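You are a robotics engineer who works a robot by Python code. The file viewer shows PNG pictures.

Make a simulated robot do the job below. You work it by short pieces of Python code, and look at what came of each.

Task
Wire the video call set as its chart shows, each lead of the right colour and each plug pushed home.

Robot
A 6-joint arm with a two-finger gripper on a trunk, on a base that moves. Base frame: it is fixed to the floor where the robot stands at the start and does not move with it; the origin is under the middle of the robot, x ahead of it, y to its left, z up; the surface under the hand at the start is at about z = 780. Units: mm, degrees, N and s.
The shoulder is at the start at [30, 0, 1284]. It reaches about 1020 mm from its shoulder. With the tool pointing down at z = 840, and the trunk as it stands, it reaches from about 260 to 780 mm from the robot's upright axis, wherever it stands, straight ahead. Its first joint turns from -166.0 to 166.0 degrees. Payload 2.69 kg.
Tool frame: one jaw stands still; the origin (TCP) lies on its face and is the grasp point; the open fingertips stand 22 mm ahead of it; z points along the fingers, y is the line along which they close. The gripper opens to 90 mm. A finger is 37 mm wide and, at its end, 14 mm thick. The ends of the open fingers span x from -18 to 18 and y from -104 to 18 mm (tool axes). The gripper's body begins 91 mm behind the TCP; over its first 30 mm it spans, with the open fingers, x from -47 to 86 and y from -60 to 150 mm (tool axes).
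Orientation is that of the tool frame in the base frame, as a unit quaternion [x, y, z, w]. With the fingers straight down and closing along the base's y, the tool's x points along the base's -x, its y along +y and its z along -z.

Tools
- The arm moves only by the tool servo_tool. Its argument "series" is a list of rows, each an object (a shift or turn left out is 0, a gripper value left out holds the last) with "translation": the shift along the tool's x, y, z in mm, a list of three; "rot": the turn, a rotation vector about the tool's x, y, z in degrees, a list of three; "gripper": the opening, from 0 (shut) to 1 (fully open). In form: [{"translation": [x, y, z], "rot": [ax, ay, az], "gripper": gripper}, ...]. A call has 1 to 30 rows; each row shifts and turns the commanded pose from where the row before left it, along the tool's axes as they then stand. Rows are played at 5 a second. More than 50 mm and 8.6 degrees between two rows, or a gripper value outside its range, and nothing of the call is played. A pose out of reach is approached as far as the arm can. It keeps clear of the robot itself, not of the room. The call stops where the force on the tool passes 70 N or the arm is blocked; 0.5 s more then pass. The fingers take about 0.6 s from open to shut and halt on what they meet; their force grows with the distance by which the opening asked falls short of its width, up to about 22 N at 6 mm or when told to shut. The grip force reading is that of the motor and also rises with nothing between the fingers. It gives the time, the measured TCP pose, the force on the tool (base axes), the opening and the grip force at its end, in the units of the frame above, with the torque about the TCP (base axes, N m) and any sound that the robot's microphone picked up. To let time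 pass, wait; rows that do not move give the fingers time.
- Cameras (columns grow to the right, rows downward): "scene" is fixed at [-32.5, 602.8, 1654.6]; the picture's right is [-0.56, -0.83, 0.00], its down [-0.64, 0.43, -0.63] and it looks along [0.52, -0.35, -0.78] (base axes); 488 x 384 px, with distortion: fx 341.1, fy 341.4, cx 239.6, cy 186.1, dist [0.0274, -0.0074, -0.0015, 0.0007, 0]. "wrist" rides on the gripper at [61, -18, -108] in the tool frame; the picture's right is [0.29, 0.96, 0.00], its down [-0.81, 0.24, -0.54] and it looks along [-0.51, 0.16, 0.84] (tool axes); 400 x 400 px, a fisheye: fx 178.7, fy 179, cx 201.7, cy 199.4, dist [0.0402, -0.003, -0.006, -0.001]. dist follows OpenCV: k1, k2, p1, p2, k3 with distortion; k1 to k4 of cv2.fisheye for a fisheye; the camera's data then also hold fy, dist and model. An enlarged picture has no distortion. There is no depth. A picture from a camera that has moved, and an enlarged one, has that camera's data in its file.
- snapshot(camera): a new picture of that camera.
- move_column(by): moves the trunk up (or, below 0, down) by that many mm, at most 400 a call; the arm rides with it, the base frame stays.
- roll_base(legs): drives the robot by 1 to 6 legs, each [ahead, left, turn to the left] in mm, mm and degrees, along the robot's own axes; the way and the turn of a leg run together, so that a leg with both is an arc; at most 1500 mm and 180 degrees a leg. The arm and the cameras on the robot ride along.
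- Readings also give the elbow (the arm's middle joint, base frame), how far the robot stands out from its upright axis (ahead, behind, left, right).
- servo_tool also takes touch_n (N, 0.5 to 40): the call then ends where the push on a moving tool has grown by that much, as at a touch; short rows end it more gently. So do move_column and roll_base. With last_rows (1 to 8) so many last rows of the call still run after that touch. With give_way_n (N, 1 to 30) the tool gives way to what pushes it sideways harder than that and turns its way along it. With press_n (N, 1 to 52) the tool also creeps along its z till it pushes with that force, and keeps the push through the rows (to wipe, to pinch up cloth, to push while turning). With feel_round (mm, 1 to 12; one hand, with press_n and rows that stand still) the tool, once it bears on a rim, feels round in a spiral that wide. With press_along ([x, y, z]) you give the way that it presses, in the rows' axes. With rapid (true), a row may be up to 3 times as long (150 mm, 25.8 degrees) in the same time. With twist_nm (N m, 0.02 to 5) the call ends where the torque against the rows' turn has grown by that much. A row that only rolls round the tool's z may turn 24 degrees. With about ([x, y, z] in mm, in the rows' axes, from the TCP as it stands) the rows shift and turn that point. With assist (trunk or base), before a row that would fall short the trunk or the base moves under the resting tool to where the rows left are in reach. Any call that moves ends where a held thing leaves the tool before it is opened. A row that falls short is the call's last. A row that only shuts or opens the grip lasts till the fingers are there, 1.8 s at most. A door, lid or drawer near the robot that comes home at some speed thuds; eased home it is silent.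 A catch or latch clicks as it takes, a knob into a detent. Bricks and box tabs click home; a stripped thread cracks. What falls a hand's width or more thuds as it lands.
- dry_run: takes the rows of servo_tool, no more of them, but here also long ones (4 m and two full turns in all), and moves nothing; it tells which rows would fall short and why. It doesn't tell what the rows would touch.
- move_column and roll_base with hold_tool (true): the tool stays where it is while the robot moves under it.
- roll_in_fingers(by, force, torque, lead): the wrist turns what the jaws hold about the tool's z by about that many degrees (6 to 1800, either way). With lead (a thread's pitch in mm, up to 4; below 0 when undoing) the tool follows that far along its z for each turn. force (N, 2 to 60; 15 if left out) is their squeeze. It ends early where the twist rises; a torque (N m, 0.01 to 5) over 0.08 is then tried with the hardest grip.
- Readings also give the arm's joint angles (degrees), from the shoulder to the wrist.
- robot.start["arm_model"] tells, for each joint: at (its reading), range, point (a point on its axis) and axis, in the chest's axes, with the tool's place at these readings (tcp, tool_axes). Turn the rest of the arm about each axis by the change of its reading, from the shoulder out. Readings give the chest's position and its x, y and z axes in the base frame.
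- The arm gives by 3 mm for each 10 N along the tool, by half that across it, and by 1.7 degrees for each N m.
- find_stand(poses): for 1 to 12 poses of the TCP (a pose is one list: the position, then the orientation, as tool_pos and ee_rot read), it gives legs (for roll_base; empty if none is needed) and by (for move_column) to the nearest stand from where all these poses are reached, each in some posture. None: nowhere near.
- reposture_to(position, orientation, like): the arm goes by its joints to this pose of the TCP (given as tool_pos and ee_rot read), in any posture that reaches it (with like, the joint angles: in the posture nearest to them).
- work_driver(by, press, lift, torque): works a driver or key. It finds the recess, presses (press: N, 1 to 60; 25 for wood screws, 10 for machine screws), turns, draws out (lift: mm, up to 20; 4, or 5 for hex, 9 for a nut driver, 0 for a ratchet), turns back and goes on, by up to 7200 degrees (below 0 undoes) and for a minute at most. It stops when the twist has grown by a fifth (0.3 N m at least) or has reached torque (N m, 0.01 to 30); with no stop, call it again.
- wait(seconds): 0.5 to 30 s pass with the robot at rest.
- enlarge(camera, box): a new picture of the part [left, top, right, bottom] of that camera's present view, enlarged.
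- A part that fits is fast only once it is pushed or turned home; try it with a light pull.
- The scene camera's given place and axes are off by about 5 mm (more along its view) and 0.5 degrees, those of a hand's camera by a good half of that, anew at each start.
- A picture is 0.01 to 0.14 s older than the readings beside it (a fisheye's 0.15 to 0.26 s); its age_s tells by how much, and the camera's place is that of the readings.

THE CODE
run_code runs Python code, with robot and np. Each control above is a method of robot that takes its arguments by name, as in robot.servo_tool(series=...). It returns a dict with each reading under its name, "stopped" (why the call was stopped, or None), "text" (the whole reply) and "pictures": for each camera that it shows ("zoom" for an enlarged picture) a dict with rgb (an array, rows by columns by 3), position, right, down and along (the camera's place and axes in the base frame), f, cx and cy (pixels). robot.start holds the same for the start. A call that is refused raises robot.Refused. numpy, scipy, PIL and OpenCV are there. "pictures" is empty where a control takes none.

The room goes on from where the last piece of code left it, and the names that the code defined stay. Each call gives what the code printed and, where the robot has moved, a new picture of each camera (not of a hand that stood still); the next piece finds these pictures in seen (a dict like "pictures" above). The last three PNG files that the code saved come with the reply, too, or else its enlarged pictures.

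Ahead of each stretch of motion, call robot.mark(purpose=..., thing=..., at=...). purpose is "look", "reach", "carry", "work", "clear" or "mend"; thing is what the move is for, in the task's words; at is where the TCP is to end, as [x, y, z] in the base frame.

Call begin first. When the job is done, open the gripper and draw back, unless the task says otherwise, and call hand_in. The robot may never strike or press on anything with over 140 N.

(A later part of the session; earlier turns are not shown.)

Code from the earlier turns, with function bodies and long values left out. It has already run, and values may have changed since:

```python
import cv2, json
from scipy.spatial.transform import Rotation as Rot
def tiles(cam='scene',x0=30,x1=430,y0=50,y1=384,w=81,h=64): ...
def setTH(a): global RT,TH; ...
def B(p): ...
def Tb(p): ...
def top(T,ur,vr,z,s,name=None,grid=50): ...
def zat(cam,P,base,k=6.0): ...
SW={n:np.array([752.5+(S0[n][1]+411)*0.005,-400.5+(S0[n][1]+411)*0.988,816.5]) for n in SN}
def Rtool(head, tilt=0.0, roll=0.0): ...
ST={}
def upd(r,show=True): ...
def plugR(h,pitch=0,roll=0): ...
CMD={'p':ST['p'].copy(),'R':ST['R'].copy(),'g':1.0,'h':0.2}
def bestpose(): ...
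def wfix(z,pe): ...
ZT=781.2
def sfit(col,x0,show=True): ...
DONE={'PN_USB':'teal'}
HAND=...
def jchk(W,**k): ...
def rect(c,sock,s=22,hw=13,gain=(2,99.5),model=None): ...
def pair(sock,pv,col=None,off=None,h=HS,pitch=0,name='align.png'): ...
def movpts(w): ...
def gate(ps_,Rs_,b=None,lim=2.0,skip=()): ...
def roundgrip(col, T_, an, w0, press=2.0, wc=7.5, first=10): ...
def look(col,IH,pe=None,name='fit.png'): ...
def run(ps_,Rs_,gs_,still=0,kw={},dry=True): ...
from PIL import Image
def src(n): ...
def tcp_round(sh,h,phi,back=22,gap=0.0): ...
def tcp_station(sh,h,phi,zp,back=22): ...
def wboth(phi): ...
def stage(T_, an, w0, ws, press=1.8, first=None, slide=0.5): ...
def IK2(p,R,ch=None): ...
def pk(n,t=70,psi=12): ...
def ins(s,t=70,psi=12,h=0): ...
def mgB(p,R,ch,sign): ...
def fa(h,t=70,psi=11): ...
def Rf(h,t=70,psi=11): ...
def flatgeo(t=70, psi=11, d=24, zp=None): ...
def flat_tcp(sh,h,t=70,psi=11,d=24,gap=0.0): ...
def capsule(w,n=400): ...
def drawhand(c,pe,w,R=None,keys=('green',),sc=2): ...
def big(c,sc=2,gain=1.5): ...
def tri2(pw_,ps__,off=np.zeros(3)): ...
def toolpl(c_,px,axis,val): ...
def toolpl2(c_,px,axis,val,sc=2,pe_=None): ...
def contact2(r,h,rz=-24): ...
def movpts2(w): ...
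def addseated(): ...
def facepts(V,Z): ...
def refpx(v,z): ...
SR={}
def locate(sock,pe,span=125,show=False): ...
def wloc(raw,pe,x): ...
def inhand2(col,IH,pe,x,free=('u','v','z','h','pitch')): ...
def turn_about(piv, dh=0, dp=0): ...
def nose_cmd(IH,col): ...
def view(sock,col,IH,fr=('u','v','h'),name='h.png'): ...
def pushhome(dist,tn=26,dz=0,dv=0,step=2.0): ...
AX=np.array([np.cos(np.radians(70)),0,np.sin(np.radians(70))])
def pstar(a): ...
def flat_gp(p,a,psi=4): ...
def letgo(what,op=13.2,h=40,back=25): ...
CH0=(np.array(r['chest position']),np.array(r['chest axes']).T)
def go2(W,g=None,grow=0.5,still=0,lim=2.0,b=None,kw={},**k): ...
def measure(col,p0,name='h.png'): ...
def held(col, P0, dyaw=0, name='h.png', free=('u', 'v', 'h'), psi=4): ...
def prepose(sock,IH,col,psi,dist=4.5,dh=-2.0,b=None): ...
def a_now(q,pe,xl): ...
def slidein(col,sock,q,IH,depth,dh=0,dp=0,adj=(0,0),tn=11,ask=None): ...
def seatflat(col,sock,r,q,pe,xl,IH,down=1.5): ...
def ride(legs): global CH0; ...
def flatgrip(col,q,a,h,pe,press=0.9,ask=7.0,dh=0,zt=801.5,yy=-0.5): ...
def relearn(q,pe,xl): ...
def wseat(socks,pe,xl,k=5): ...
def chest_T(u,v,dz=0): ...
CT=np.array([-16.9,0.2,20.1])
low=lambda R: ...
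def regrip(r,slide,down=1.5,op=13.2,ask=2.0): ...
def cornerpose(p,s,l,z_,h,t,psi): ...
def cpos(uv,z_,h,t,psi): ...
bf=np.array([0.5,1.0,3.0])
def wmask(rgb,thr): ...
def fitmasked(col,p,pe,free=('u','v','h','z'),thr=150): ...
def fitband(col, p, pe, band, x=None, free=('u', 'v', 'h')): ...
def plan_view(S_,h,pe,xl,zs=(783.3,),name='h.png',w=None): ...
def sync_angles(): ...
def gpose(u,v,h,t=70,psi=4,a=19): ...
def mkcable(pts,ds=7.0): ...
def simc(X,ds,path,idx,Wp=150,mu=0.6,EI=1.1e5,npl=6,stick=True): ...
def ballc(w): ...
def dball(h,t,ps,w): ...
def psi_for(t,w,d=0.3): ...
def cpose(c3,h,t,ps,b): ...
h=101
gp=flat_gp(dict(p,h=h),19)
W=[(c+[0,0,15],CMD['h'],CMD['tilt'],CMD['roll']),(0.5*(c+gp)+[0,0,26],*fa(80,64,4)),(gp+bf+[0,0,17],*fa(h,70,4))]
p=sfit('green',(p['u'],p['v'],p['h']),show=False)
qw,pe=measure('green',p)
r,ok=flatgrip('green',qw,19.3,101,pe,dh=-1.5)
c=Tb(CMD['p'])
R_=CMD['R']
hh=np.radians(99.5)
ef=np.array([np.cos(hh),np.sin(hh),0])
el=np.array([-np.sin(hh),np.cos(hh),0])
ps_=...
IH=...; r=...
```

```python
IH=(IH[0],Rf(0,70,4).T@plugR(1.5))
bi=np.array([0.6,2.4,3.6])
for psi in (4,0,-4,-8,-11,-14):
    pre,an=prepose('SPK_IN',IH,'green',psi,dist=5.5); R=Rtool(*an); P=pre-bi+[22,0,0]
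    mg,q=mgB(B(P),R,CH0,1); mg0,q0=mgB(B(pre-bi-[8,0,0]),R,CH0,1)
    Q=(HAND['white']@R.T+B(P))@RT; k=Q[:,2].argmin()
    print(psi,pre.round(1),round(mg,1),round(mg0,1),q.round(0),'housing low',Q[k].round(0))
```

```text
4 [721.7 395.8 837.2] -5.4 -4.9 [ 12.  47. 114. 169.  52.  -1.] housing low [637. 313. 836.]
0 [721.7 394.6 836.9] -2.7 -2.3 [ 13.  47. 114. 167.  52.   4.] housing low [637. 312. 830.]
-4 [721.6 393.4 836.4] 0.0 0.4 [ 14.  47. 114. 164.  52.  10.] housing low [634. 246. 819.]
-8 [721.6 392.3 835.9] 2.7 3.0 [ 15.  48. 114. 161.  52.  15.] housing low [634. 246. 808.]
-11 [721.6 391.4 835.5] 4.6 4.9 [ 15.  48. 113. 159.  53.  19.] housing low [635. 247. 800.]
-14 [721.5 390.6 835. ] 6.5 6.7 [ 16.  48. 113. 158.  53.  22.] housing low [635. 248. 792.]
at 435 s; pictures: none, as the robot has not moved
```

```python
psi=-10
pre,an=prepose('SPK_IN',IH,'green',psi,dist=5.5); c=Tb(CMD['p'])
W=[(c+[2,-3,28],*fa(97,69,4)),(np.array([560,378,868.]),*fa(62,66,0)),(np.array([640,385,866.]),*fa(18,68,-8)),(pre+[-26,0,6],*an),(pre+[-8,0,0],*an),(pre,*an)]
jchk(W,vmax=30,wmax=7)
robot.mark(purpose='carry',thing='green plug to SPEAKER IN',at=[float(x) for x in B(pre-bi)])
r=go2(W,still=2,b=bi-[0,0,1],lim=1,vmax=30,wmax=7)
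q3,pe,xl=view('SPK_IN','green',IH)
```

```text
rows 19 min [16. 39. 87. 43. 55. 16.] max [ 39.  59. 124. 160.  94.  30.] step [ 4.  3.  4. 12.  4.  3.]
   1 [519. 377. 813. -81. -70.  -4.] [('fixed', 'table', 2.9), ('moving', 'table', 3.9)]
t=439.1 tcp(T) [719.6 390.7 830.7] yaw/pitch/roll [151.83  68.06 -27.43] F(T) [-0.4 -0.  -0.1] M [0.   0.02 0.06] w 9.2 gf 12.9 stop None
  cmd [721.6 391.7 835.6] read [719.6 390.7 830.7] cam [721.4 389.6 829.4]
  located by 23 patches; shift [ 4.21 -0.85  2.41] rot [-0.04 -0.23 -0.11] rms 0.34 [816, 838, 860]
green {'u': 743.82, 'v': 396.11, 'h': -1.89, 'rms': 0.03}
   from [744.   396.29 816.83] nose [757.81 395.65 817.  ]
    socket-nose [ 1.4   0.68 -0.93]
at 439 s; pictures: scene, wrist, h.png
```

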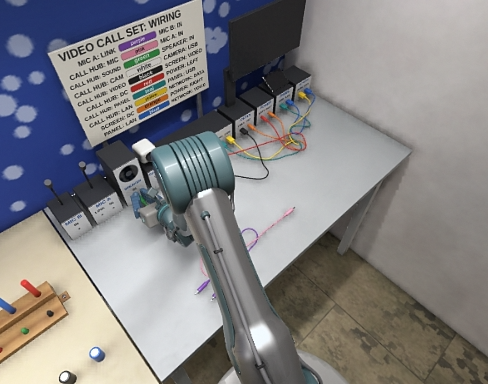

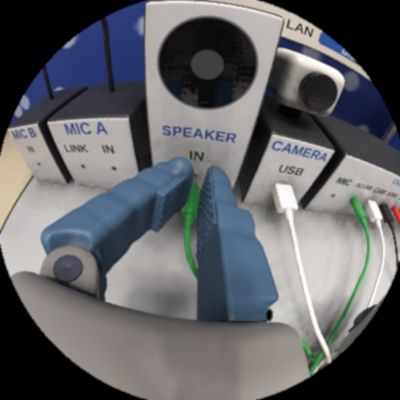

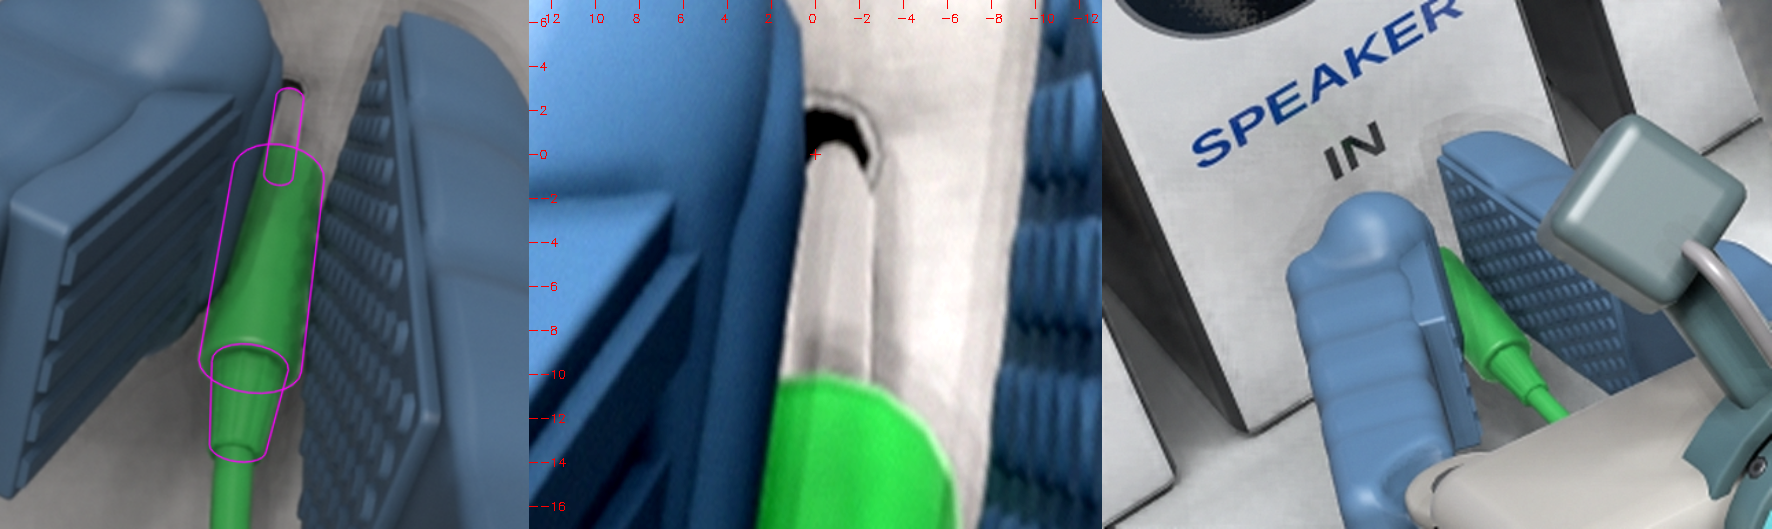

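```python
IH=relearn(q3,pe,xl); print('a',IH[0]@AX, SR['SPK_IN']-SW['SPK_IN'])
r=slidein('green','SPK_IN',q3,IH,8.0,dh=0.8)
q3,pe,xl=view('SPK_IN','green',IH)
```

```text
a 18.700902051099217 [-0.00024785 -0.00154523  0.07258125]
t=441.3 tcp(T) [729.7 389.4 828.5] yaw/pitch/roll [152.82  67.78 -27.36] F(T) [-7.   1.   1.6] M [0.04 0.06 0.09] w 9.2 gf 12.9 stop None
  F [-6.4  0.7  0.8] []
  cmd [734.1 391.8 834.7] read [729.7 389.4 828.5] cam [732.9 389.  828.3]
  located by 22 patches; shift [3.38 0.28 3.34] rot [-0.13 -0.2   0.01] rms 0.33 [816, 838, 860]
green {'u': 753.37, 'v': 396.61, 'h': -0.92, 'rms': 0.03}
   from [753.99 396.38 816.4 ] nose [767.37 396.38 816.5 ]
    socket-nose [-8.16 -0.06 -0.43]
at 441 s; pictures: scene, wrist, h.png
```

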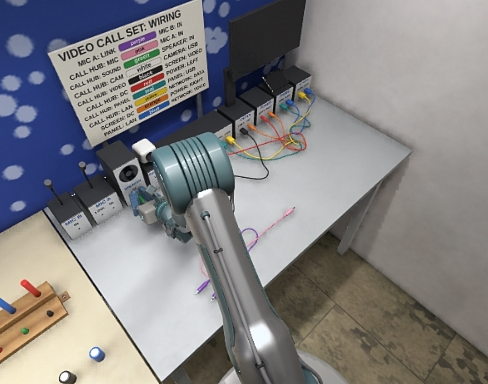

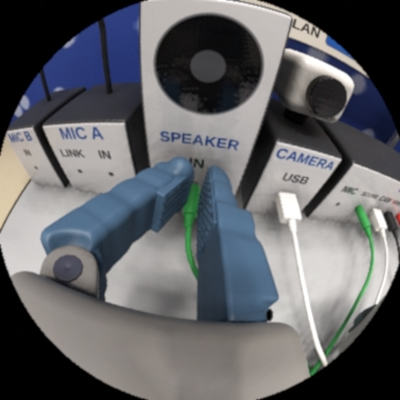

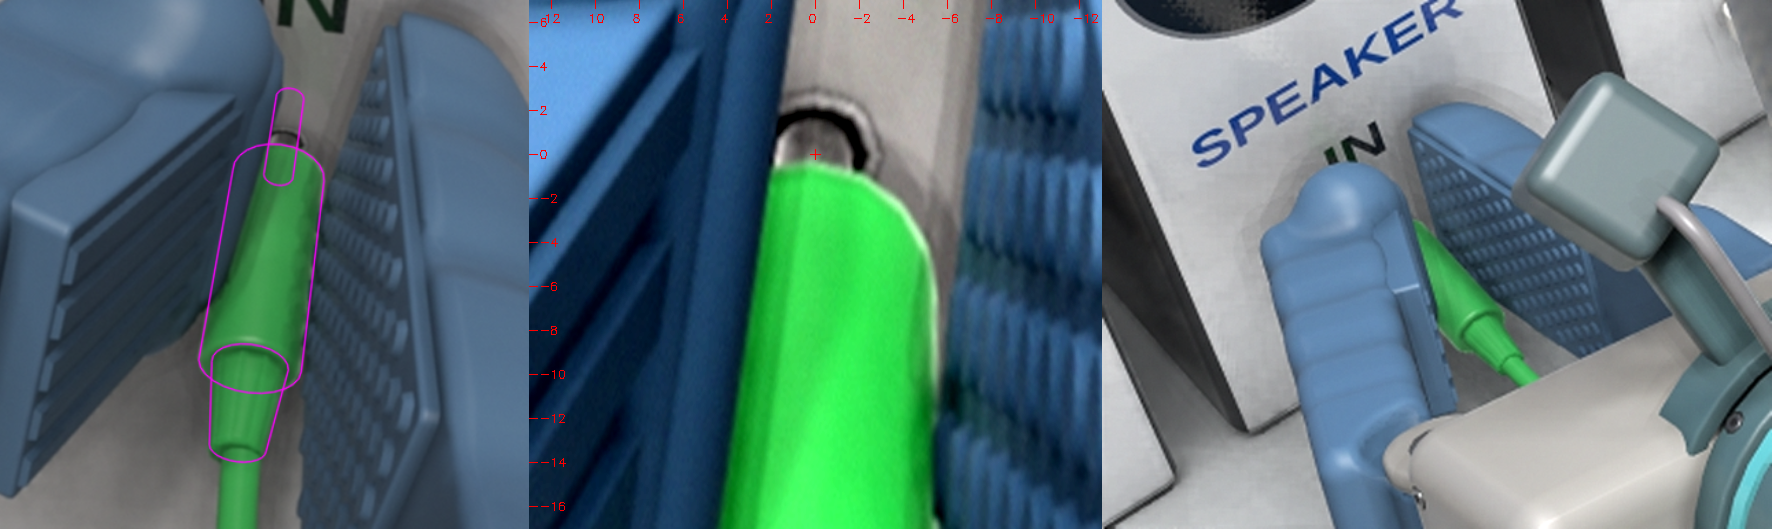

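```python
r,IH2,ok=seatflat('green','SPK_IN',r,q3,pe,xl,IH,down=2); print(ok)
```

```text
a 18.5
t=443.8 tcp(T) [721.  389.3 827.3] yaw/pitch/roll [153.07  67.54 -27.12] F(T) [-1.6 -0.7  0.2] M [-0.03  0.09 -0.05] w 9.2 gf 15.3 stop None
  cmd [721.8 392.3 832.7] read [721.  389.3 827.3] cam [721.8 388.4 826.6]
  located by 23 patches; shift [ 3.72 -0.2   2.57] rot [-0.09 -0.25 -0.13] rms 0.34 [816, 838, 860]
green {'u': 752.76, 'v': 396.32, 'h': 1.65, 'rms': 0.03}
   from [753.98 394.96 816.49] nose [766.76 396.73 816.53]
    socket-nose [-7.55 -0.4  -0.46]
  depth 7.6 a 27.5 F [-1.8 -1.8  0.4]
t=445.8 tcp(T) [726.5 389.3 827.5] yaw/pitch/roll [153.08  67.36 -27.19] F(T) [-21.7  -1.4   3.1] M [0.01 0.28 0.12] w 9.2 gf 15.2 stop None heard: snap
  F [-20.8  -1.9   2.4] ['heard: snap']
t=446.9 tcp(T) [725.9 389.9 828.4] yaw/pitch/roll [151.9   68.36 -28.18] F(T) [8.4 0.1 0.4] M [-0.04 -0.08 -0.06] w 9.2 gf 15.4 stop None
  pull [ 8.3 -0.2 -0.1] back 11.5
  cmd [724.1 391.9 832.8] read [725.9 389.9 828.4] cam [728.1 388.4 826.5]
  located by 22 patches; shift [ 3.72 -0.2   2.72] rot [-0.06 -0.19 -0.09] rms 0.32 [816, 838, 860]
green {'u': 757.94, 'v': 396.49, 'h': 0.73, 'rms': 0.03}
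   from [759.67 395.31 817.48] nose [771.93 396.67 817.74]
    socket-nose [-12.72  -0.34  -1.67]
True
at 447 s; pictures: scene, wrist, h.png
```

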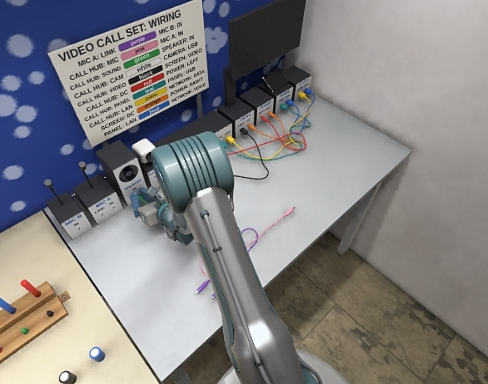

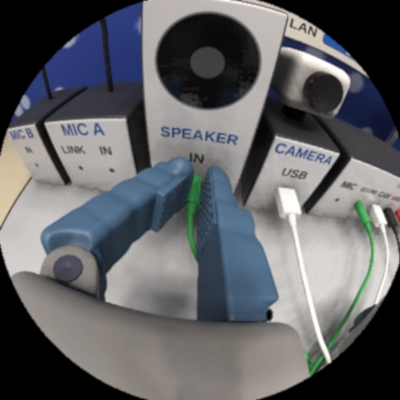

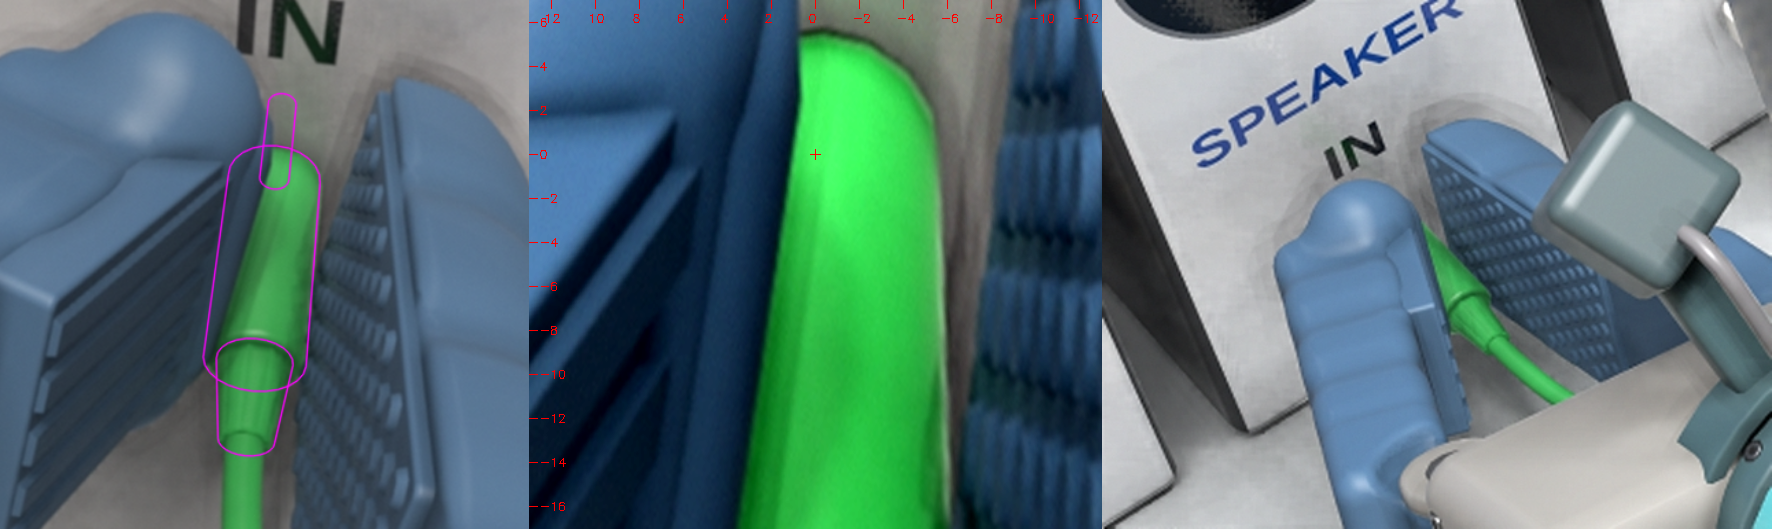

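```python
DONE['SPK_IN']='green'; addseated()
r=letgo('green plug',h=55,back=45)
pe=bestpose(); xl=locate('SPK_IN',pe); wseat(['SPK_IN','CAM_USB','H_SOUND','H_CAM'],pe,xl)
TT=tiles()
im=top(TT,(300,800),(-40,640),786,1.9,'top.png')
```

```text
t=448.6 tcp(T) [680.  385.6 884.1] yaw/pitch/roll [152.74  67.54 -27.18] F(T) [-0.4  0.1  0. ] M [ 0.   -0.04  0.03] w 13.3 gf 0.0 stop None
  located by 19 patches; shift [ 3.88 -0.43  2.07] rot [-0.06 -0.22 -0.04] rms 0.23 [816, 838, 860]
SPK_IN green gap 0.02 dv -0.11 yaw 0.2 rms 0.06
CAM_USB white gap 0.25 dv 0.33 yaw 0.4 rms 0.43
H_SOUND green gap -0.05 dv -0.36 yaw -0.8 rms 0.08
H_CAM white gap 0.76 dv 0.16 yaw -5.6 rms 0.41
at 449 s; pictures: scene, wrist, w.png, top.png
```

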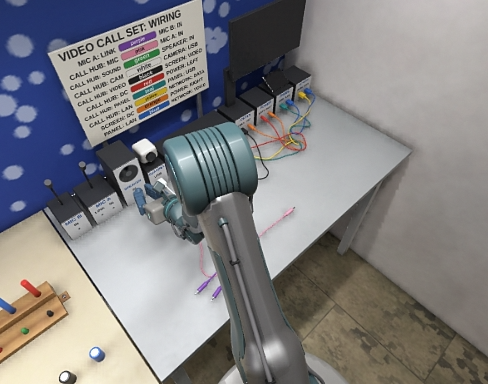

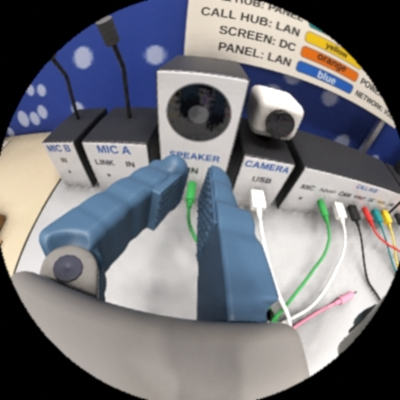

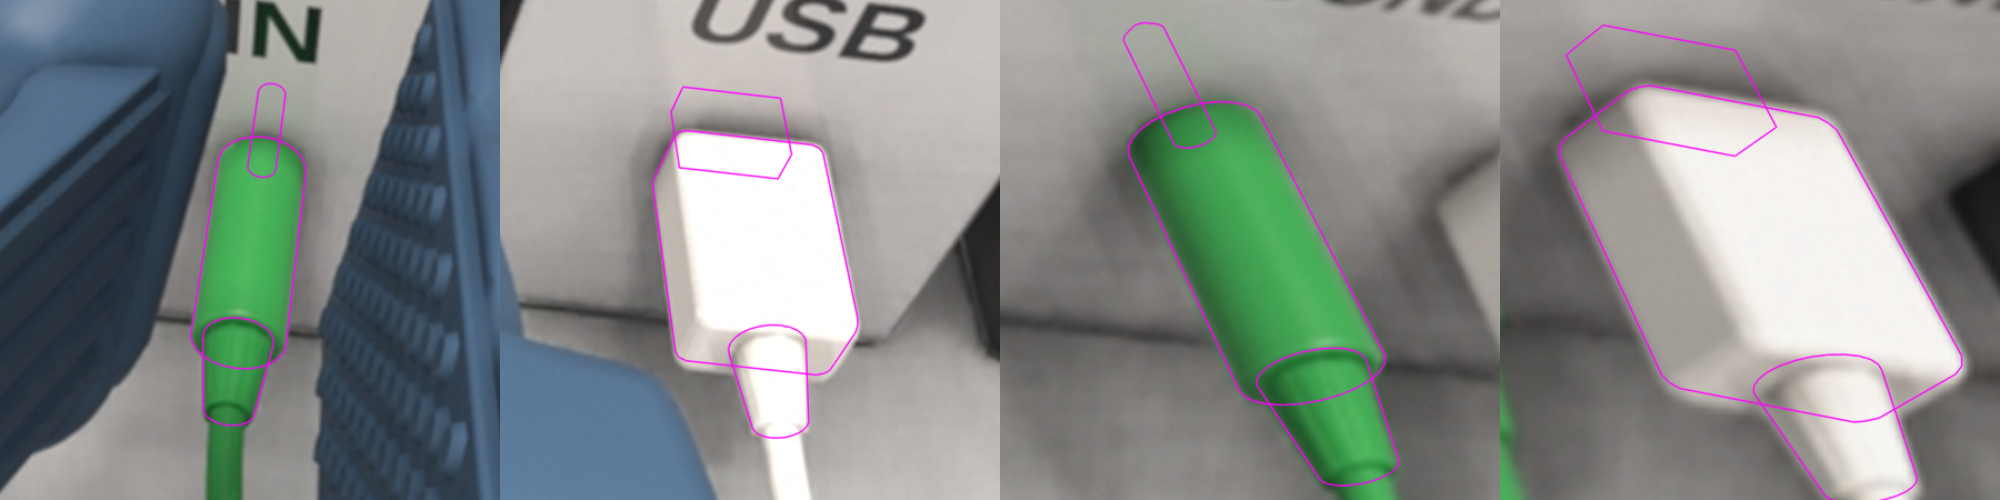

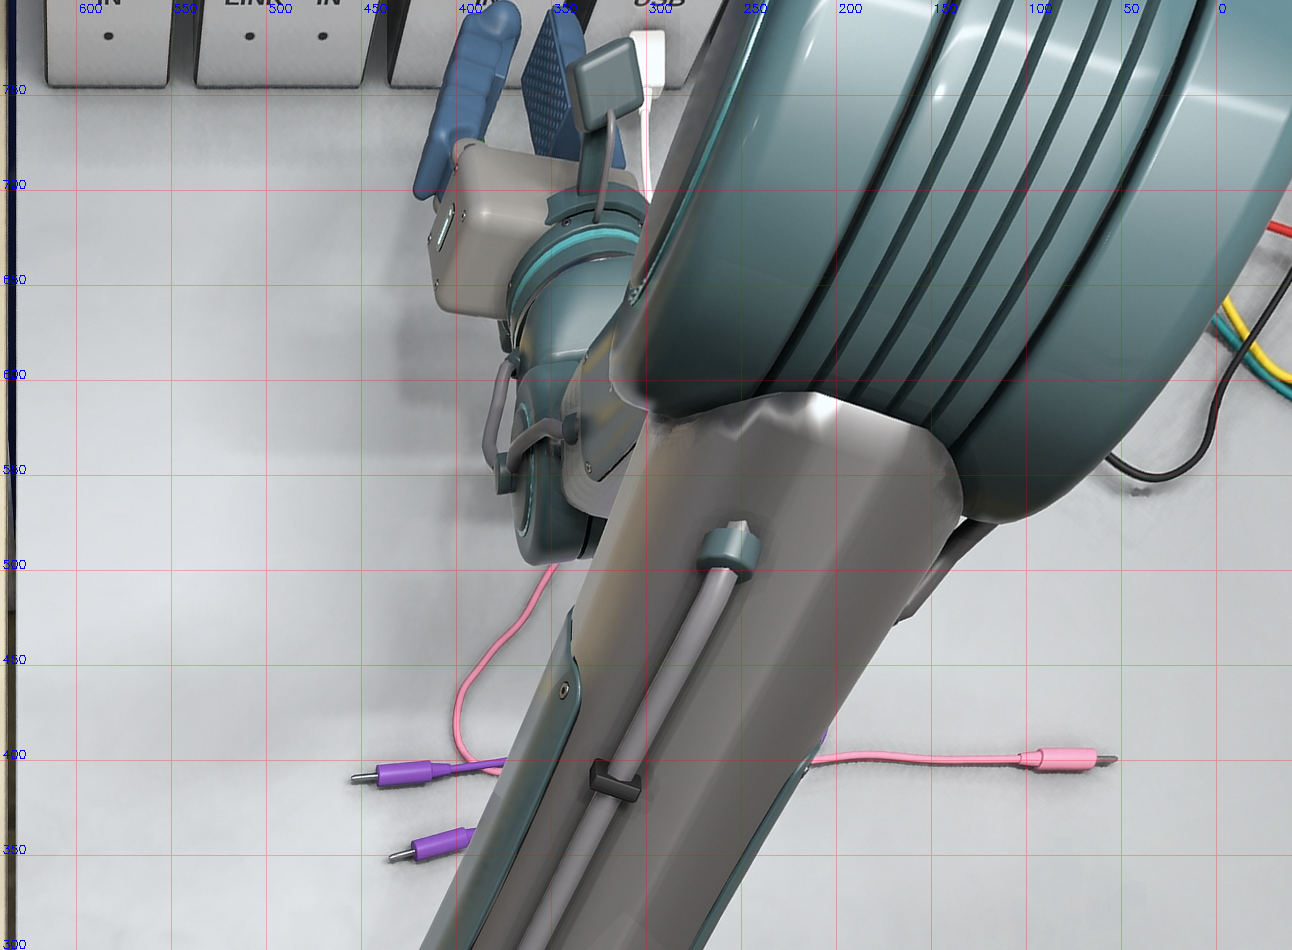

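```python
WT=[wloc(robot.enlarge(camera='wrist',box=b)['pictures']['zoom'],pe,xl) for b in ([250,240,350,340],[300,240,400,340],[250,170,350,270],[300,170,400,270],[170,170,270,270],[250,300,350,400],[160,230,260,330])]
im=top(WT,(560,770),(60,420),785,4.0,'a.png')
```

```text
at 449 s; pictures: a.png
```

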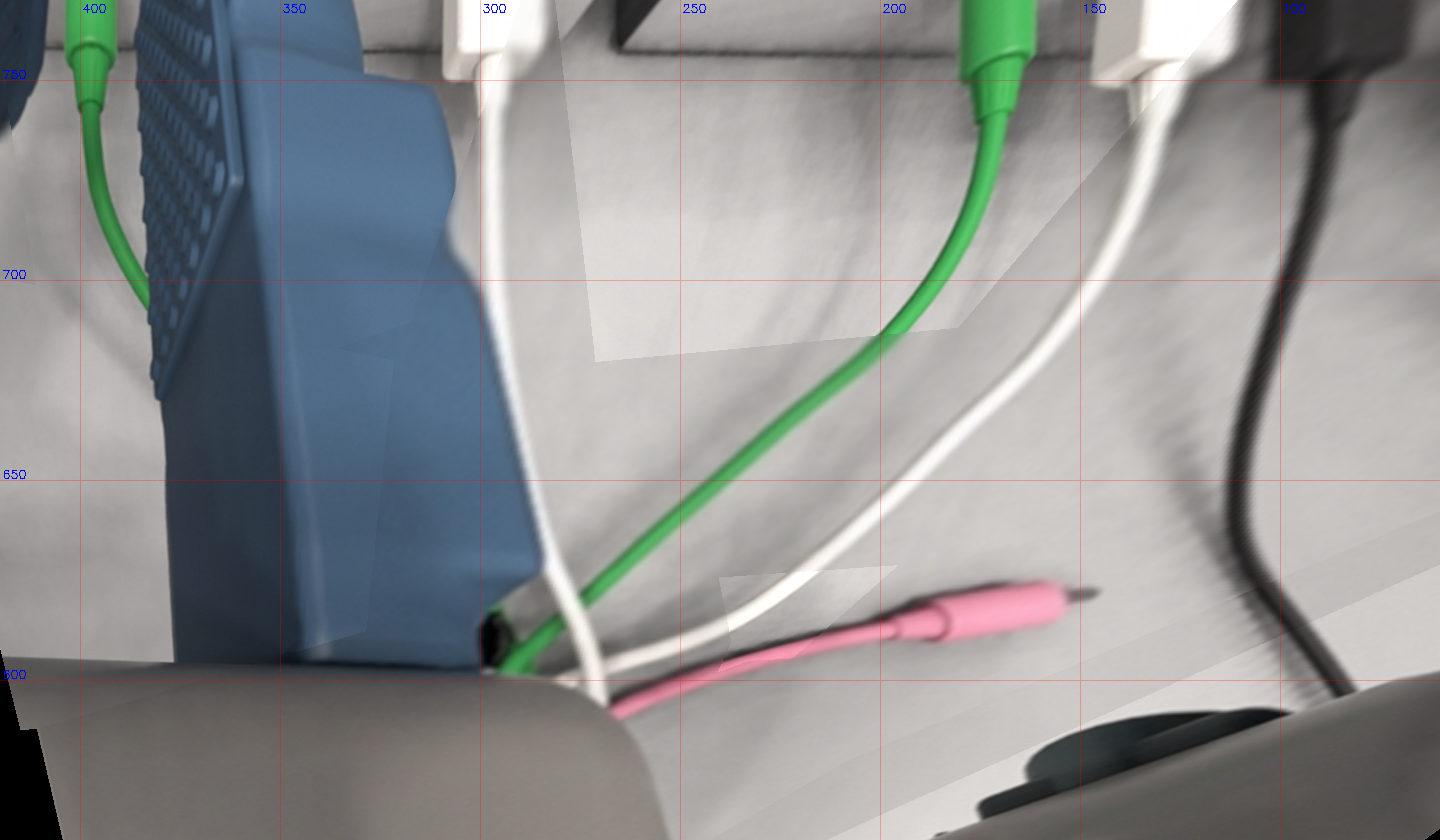

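```python
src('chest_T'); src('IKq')
here=Tb(np.r_[ST['r']['robot x, y, heading'][:2],0])[:2]; print(here, CH0[0], Tb(CH0[0]))
def chs(u,v,dz=0): return (CH0[0]+B([u-here[0],v-here[1],dz]),CH0[1])
IHn=(pstar(18.7)+[0,1.9,0],Rf(0,70,4).T@plugR(1.5))
for sock,stands in (('MICB_IN',[(23,517),(23,470),(23,430)]),('MICA_LINK',[(23,430),(60,400),(60,350)]),('MICA_IN',[(60,400),(60,350),(60,180)]),('H_MIC',[(60,200),(60,170),(60,140)])):
    for st in stands:
        row=[]
        for psi in (0,4,8,12,16):
            pre,an=prepose(sock,IHn,'purple',psi,dist=5.5); R=Rtool(*an); P=pre-bi+[12,0,0]
            mg,q=mgB(B(P),R,chs(*st),-1); row.append('%d: %.0f'%(psi,mg))
        print(sock,st,' | '.join(row),q.round(0))
```

```text
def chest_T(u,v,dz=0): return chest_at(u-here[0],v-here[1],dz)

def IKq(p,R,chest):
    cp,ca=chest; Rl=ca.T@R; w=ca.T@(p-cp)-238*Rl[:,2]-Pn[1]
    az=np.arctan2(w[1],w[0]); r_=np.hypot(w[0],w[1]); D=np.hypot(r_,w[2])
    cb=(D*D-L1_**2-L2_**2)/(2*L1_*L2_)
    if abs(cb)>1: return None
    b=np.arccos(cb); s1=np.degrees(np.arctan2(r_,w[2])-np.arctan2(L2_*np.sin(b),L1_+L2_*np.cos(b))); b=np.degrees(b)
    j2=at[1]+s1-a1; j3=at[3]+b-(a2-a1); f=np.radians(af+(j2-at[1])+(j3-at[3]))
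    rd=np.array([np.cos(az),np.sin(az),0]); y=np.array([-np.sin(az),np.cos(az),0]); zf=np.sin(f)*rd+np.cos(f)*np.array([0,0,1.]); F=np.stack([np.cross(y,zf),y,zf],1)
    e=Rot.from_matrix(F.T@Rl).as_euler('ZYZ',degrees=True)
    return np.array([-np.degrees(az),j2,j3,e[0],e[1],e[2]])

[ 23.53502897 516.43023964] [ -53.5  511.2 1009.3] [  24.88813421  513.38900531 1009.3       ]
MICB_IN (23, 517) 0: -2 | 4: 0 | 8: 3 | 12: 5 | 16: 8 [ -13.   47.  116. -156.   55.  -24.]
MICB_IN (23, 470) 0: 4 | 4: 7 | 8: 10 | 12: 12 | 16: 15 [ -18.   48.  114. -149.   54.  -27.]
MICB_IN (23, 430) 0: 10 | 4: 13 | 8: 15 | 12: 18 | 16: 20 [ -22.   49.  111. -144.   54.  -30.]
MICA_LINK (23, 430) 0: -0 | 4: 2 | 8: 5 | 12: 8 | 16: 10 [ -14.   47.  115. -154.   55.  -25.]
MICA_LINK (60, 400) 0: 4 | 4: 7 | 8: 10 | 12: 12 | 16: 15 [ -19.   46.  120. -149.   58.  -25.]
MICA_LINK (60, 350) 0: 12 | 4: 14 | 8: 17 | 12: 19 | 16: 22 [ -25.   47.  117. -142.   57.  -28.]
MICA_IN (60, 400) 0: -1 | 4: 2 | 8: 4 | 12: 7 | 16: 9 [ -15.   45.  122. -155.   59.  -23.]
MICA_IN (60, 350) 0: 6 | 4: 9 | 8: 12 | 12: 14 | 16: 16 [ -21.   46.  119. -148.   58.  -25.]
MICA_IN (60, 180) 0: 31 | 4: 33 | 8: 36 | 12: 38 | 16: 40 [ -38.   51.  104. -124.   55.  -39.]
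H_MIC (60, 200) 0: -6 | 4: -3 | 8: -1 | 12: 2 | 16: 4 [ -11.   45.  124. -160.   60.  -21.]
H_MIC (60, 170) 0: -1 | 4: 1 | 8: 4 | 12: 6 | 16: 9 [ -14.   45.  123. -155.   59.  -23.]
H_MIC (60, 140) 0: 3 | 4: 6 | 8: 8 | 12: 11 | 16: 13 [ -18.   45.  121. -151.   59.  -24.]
at 449 s; pictures: none, as the robot has not moved
```

```python
pU=sfit('purple',(391,443,95)); pL=sfit('purple',(353,422,105))
def footprint(P,R,w,hmax=11.5):
    out=[]
    for H_ in (np.array([[x_,y_,z_] for x_ in(-16.9,) for y_ in(0.2,14) for z_ in np.arange(-40,20.2,0.5)]),movpts2(w)):
        Q=(H_@R.T+B(P))@RT; out.append(Q[Q[:,2]<ZT+hmax])
    return out
im=top(TT,(300,460),(330,490),786,5.0,grid=20).copy(); px=lambda Q:np.stack([(490-Q[:,1])*5,(460-Q[:,0])*5],1).astype(np.int32)
im2=im.copy()
for Q in footprint(flat_gp(pU,19),Rf(pU['h'],70,4),18.6): cv2.polylines(im,[cv2.convexHull(px(Q))],True,(255,255,0),2)
for Q in footprint(flat_gp(pL,19),Rf(pL['h'],70,4),18.6): cv2.polylines(im2,[cv2.convexHull(px(Q))],True,(255,255,0),2)
Image.fromarray(np.hstack([im,im2])).save('a.png')
```

```text
purple {'u': 394.29, 'v': 444.4, 'h': 94.81, 'rms': 0.05}
purple {'u': 354.59, 'v': 425.49, 'h': 105.3, 'rms': 0.1}
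at 449 s; pictures: a.png
```

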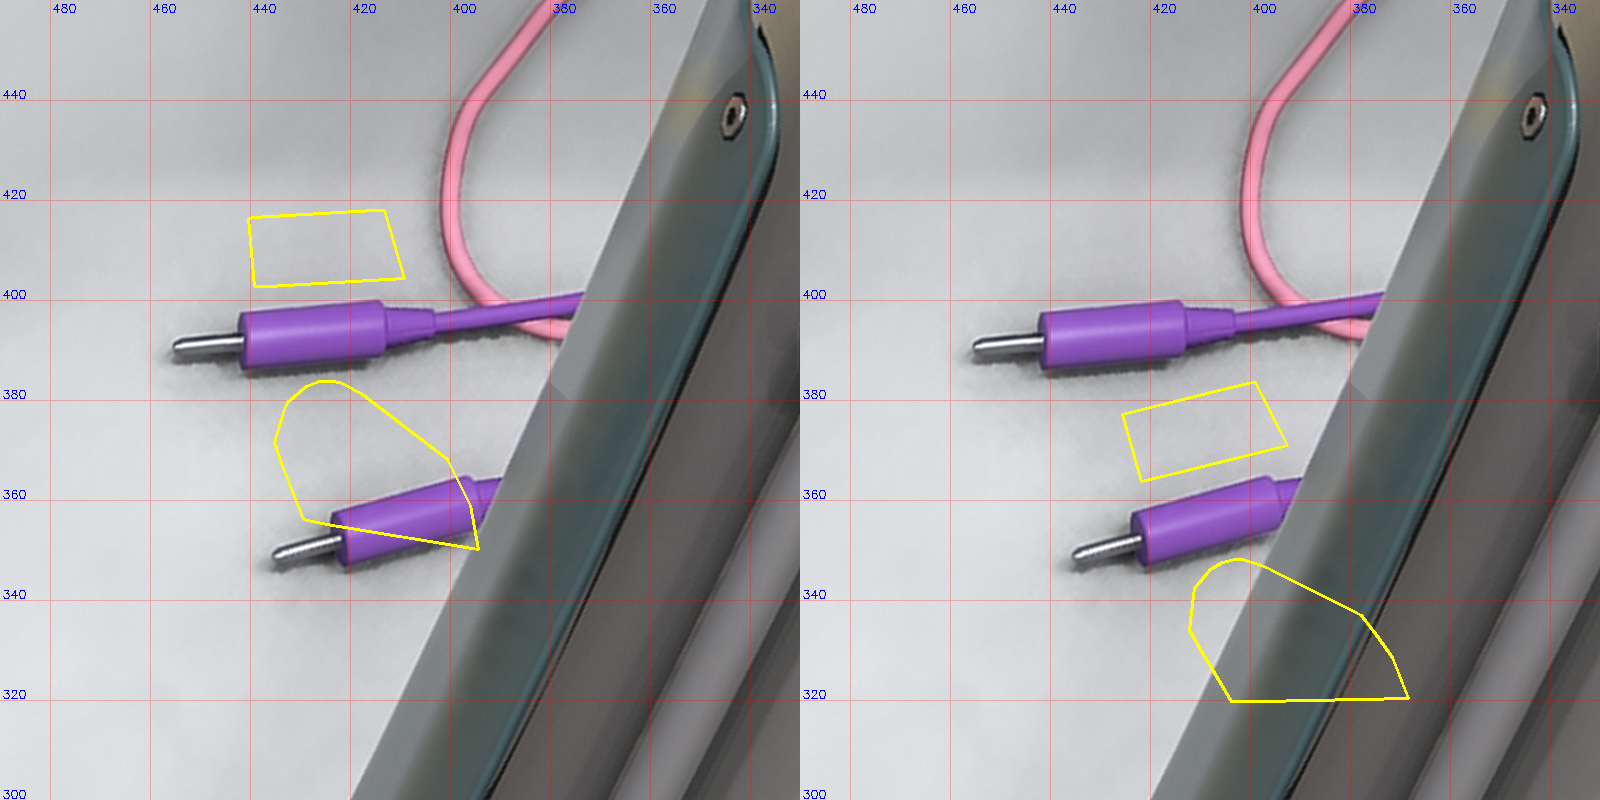

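```python
c=Tb(CMD['p'])
P1,R1=cpose([369.5,413,ZT+15],98,66,4,bf+[0,0,-1.0])
W=[(np.array([600,392,900.]),*fa(22,66,-4)),(np.array([440,402,880.]),*fa(80,64,3)),(P1+[6,0,18],*fa(96,66,4)),(P1,*fa(98,66,4))]
jchk(W,rad=60)
robot.mark(purpose='reach',thing='purple plug',at=[float(x) for x in B(flat_gp(pU,19))])
r=go2(W,g=22,still=1,rad=60)
pe=bestpose(); print('corner',(Tb(pe)+Tb(ST['R']@CT)).round(1))
TT=tiles()
im=top(TT,(300,800),(0,620),786,1.9,'top.png')
cw=wfix(zat('wrist',B([372,415,784]),ST['w'],k=3.0),pe); Image.fromarray(cv2.resize(cw['rgb'],(700,700))).save('a.png')
```

```text
rows 16 min [ 19.  32. 116.  37.  54.   7.] max [ 44.  46. 129. 153.  81.  25.] step [ 4.  3.  2. 12.  3.  4.]
t=452.2 tcp(T) [367.2 399.9 813.3] yaw/pitch/roll [-72.35  66.08  10.47] F(T) [1.1 0.4 0.1] M [-0.   -0.03  0.01] w 21.7 gf 0.0 stop None
corner [367.8 411.9 790.1]
at 452 s; pictures: scene, wrist, top.png, a.png
```

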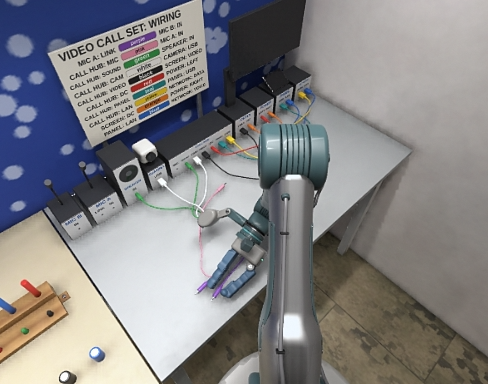

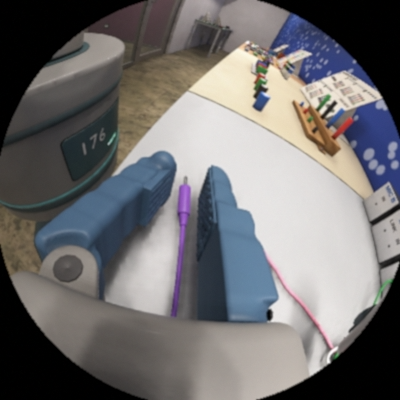

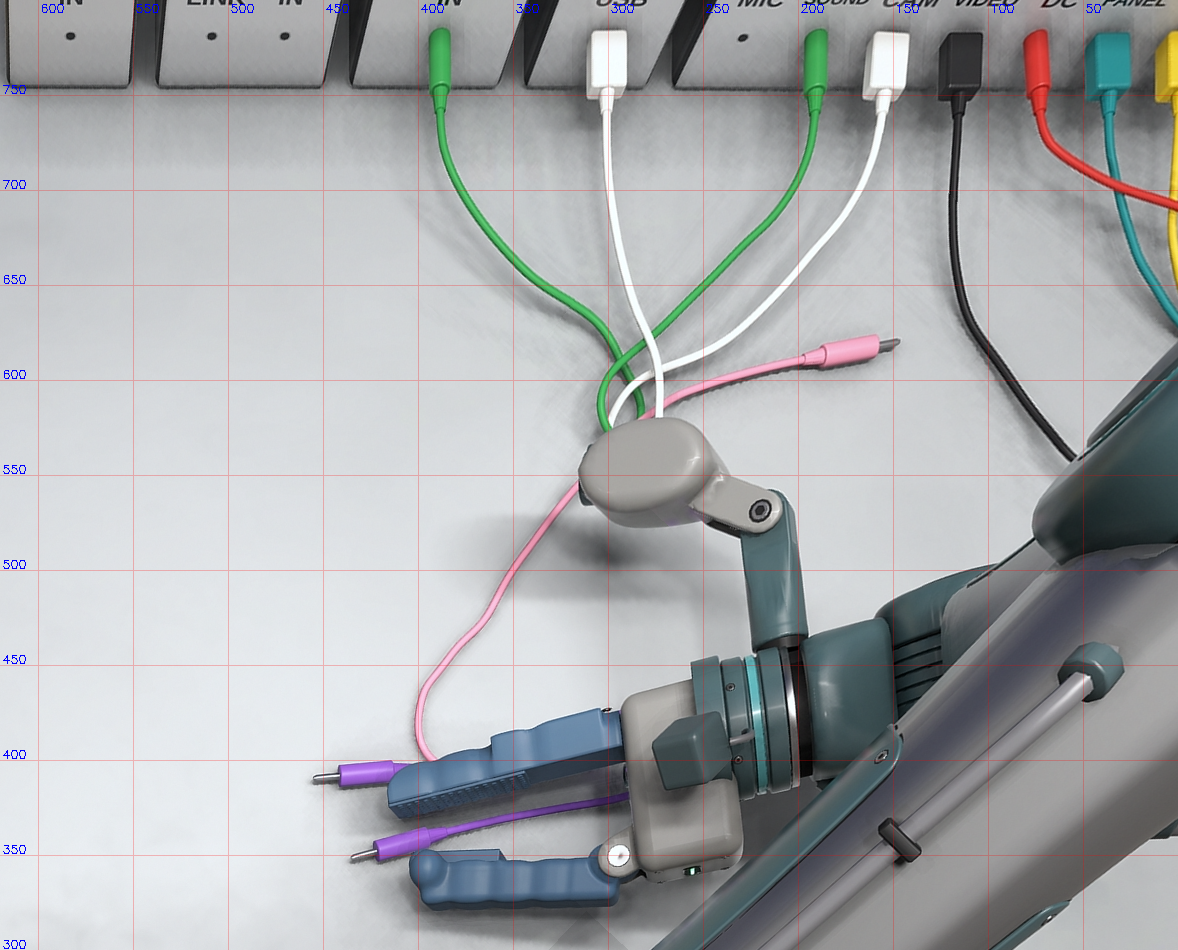

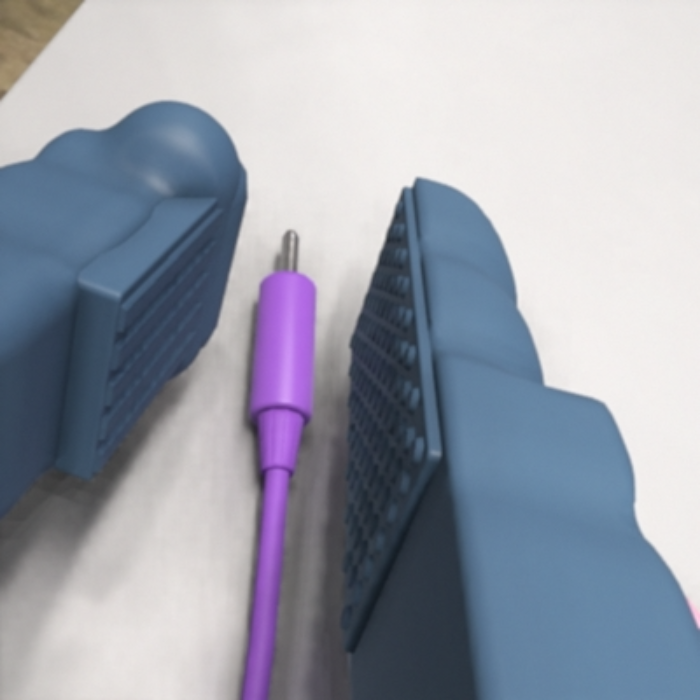

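```python
c=Tb(CMD['p']); bn=c-Tb(pe); print('bias',bn.round(1))
gp=flat_gp(pU,19); hov=gp+[bn[0],bn[1],bn[2]-2.9+17]; Rh=Rf(pU['h'],70,4)
R_=CMD['R']
ps_=[c+[2,-4,-2.5],c+[3.5,-8,-6.5],c+[2,-9,-7.6],c+[-6,-10,-7.6],c+[-18,-11,-7.6],c+[-28,-12,-7.4],c+[-31,-12,-6],c+[-28,-10,3],c+[-18,-4,11]]
Rs_=[R_]*len(ps_); a=ps_[-1]
from scipy.spatial.transform import Slerp
sl=Slerp([0,1],Rot.from_matrix([R_,Rh]))
for s in (0.35,0.7,0.92,1.0): ps_.append(a+(hov-a)*s+[0,0,4*np.sin(np.pi*s)]); Rs_.append(sl(s).as_matrix())
gs_=[None]*9+[18.6/90]+[None]*3
robot.mark(purpose='reach',thing='purple plug (its twin nudged aside)',at=[float(x) for x in B(gp)])
r=run([B(x) for x in ps_],Rs_,gs_,still=1); sync_angles()
pL=sfit('purple',(325,420,110),show=False)
qw,pe=measure('purple',pU)
TT=tiles(x0=170,x1=260,y0=250,y1=330)
im=top(TT,(290,450),(330,490),786,5.0,grid=20).copy(); px=lambda Q:np.stack([(490-Q[:,1])*5,(450-Q[:,0])*5],1).astype(np.int32)
for Q in footprint(flat_gp(pU,19),Rf(pU['h'],70,4),18.6): cv2.polylines(im,[cv2.convexHull(px(Q))],True,(255,255,0),2)
Image.fromarray(im).save('a.png')
```

```text
bias [2.2 2.3 8.2]
t=455.2 tcp(T) [404.4 427.  820.9] yaw/pitch/roll [-73.99  69.75  11.7 ] F(T) [-0.2  0.1 -0.5] M [-0.04  0.01 -0.03] w 18.2 gf 0.1 stop None
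  angles 94.8 70.0 4.0
purple {'u': 327.72, 'v': 418.84, 'h': 111.28, 'rms': 0.06}
  cmd [404.2 428.2 826.7] read [404.4 427.  820.9] cam [404.1 426.3 819.1]
purple {'u': 394.72, 'v': 443.82, 'z': 782.51, 'h': 95.49, 'rms': 0.04}
  in tool [-28.5 -10.6  29.4] a 17.9
at 455 s; pictures: scene, wrist, h.png, a.png
```

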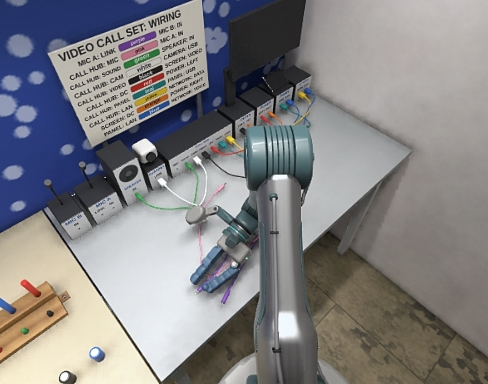

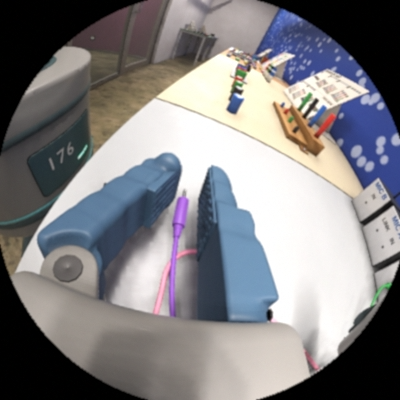

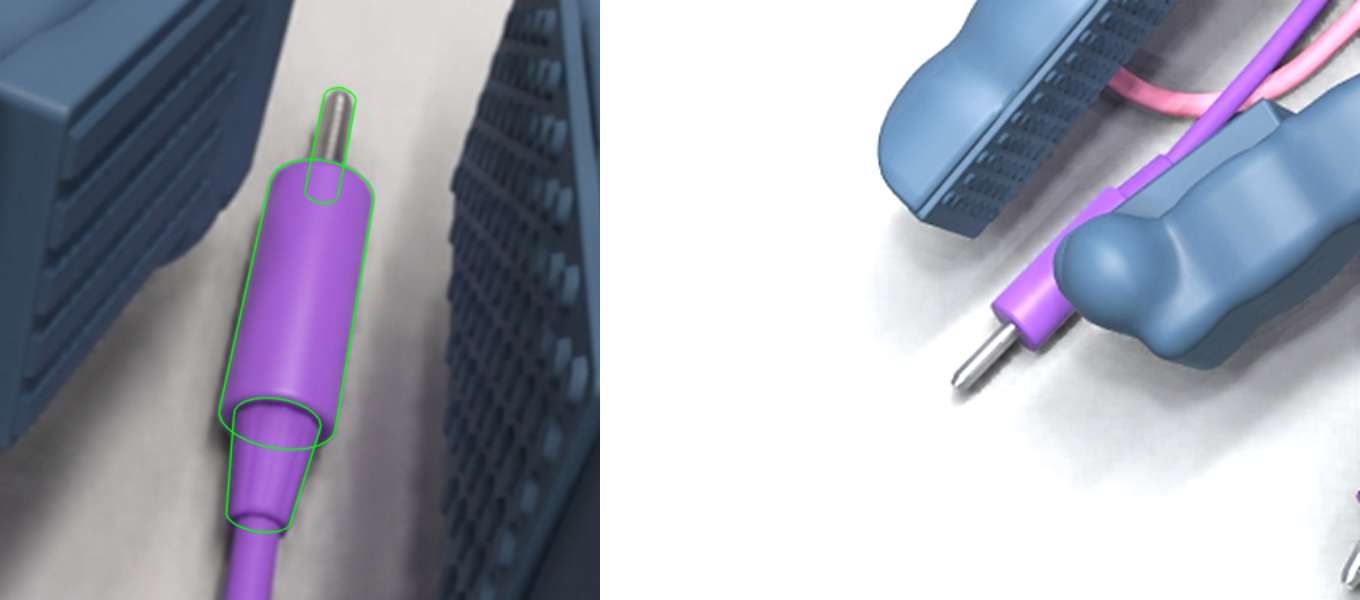

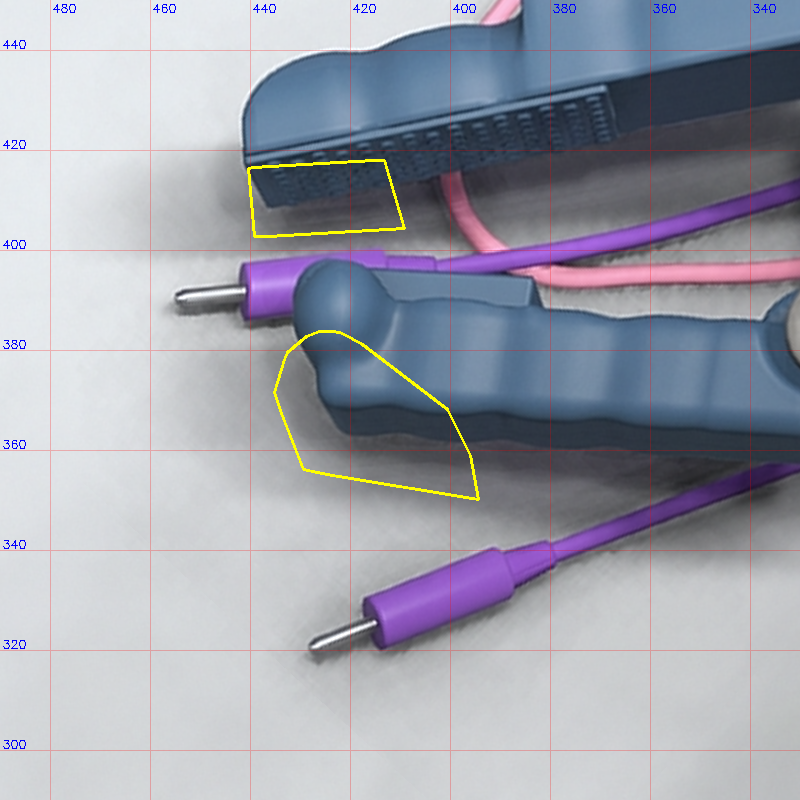

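```python
r,ok=flatgrip('purple',qw,20.2,94.8,pe,dh=0.3)
print(ok,r['width'],r['finger_force'])
IH=held('purple',pstar(19)+[0,1.7,0])
```

```text
move [ -1.2  -2.4 -19.8] by reading 18.5
t=457.5 tcp(T) [400.  422.9 801.6] yaw/pitch/roll [-73.17  69.95  12.33] F(T) [ 0.9 -0.1  0.8] M [0.03 0.05 0.01] w 12.6 gf 0.1 stop stopped in row 8: the held thing left the tool; the commanded pose is now the measured one
!! STOPPED
  F fwd/left/up [0.1 3.3 7. ] M [ 44. -31.  10.] contact fwd 4.0 left -4.9
False 12.6 0.1
purple {'u': 392.97, 'v': 442.07, 'h': 96.23, 'rms': 0.06}
  predicted {'u': 394.92, 'v': 441.84, 'z': 784.13, 'h': 95.25, 'pitch': -0.38, 'roll': -0.2}
  in tool [-9.4 -7.5 24.1] a 19.4 yaw in hand 1.0
at 458 s; pictures: scene, wrist, h.png
```

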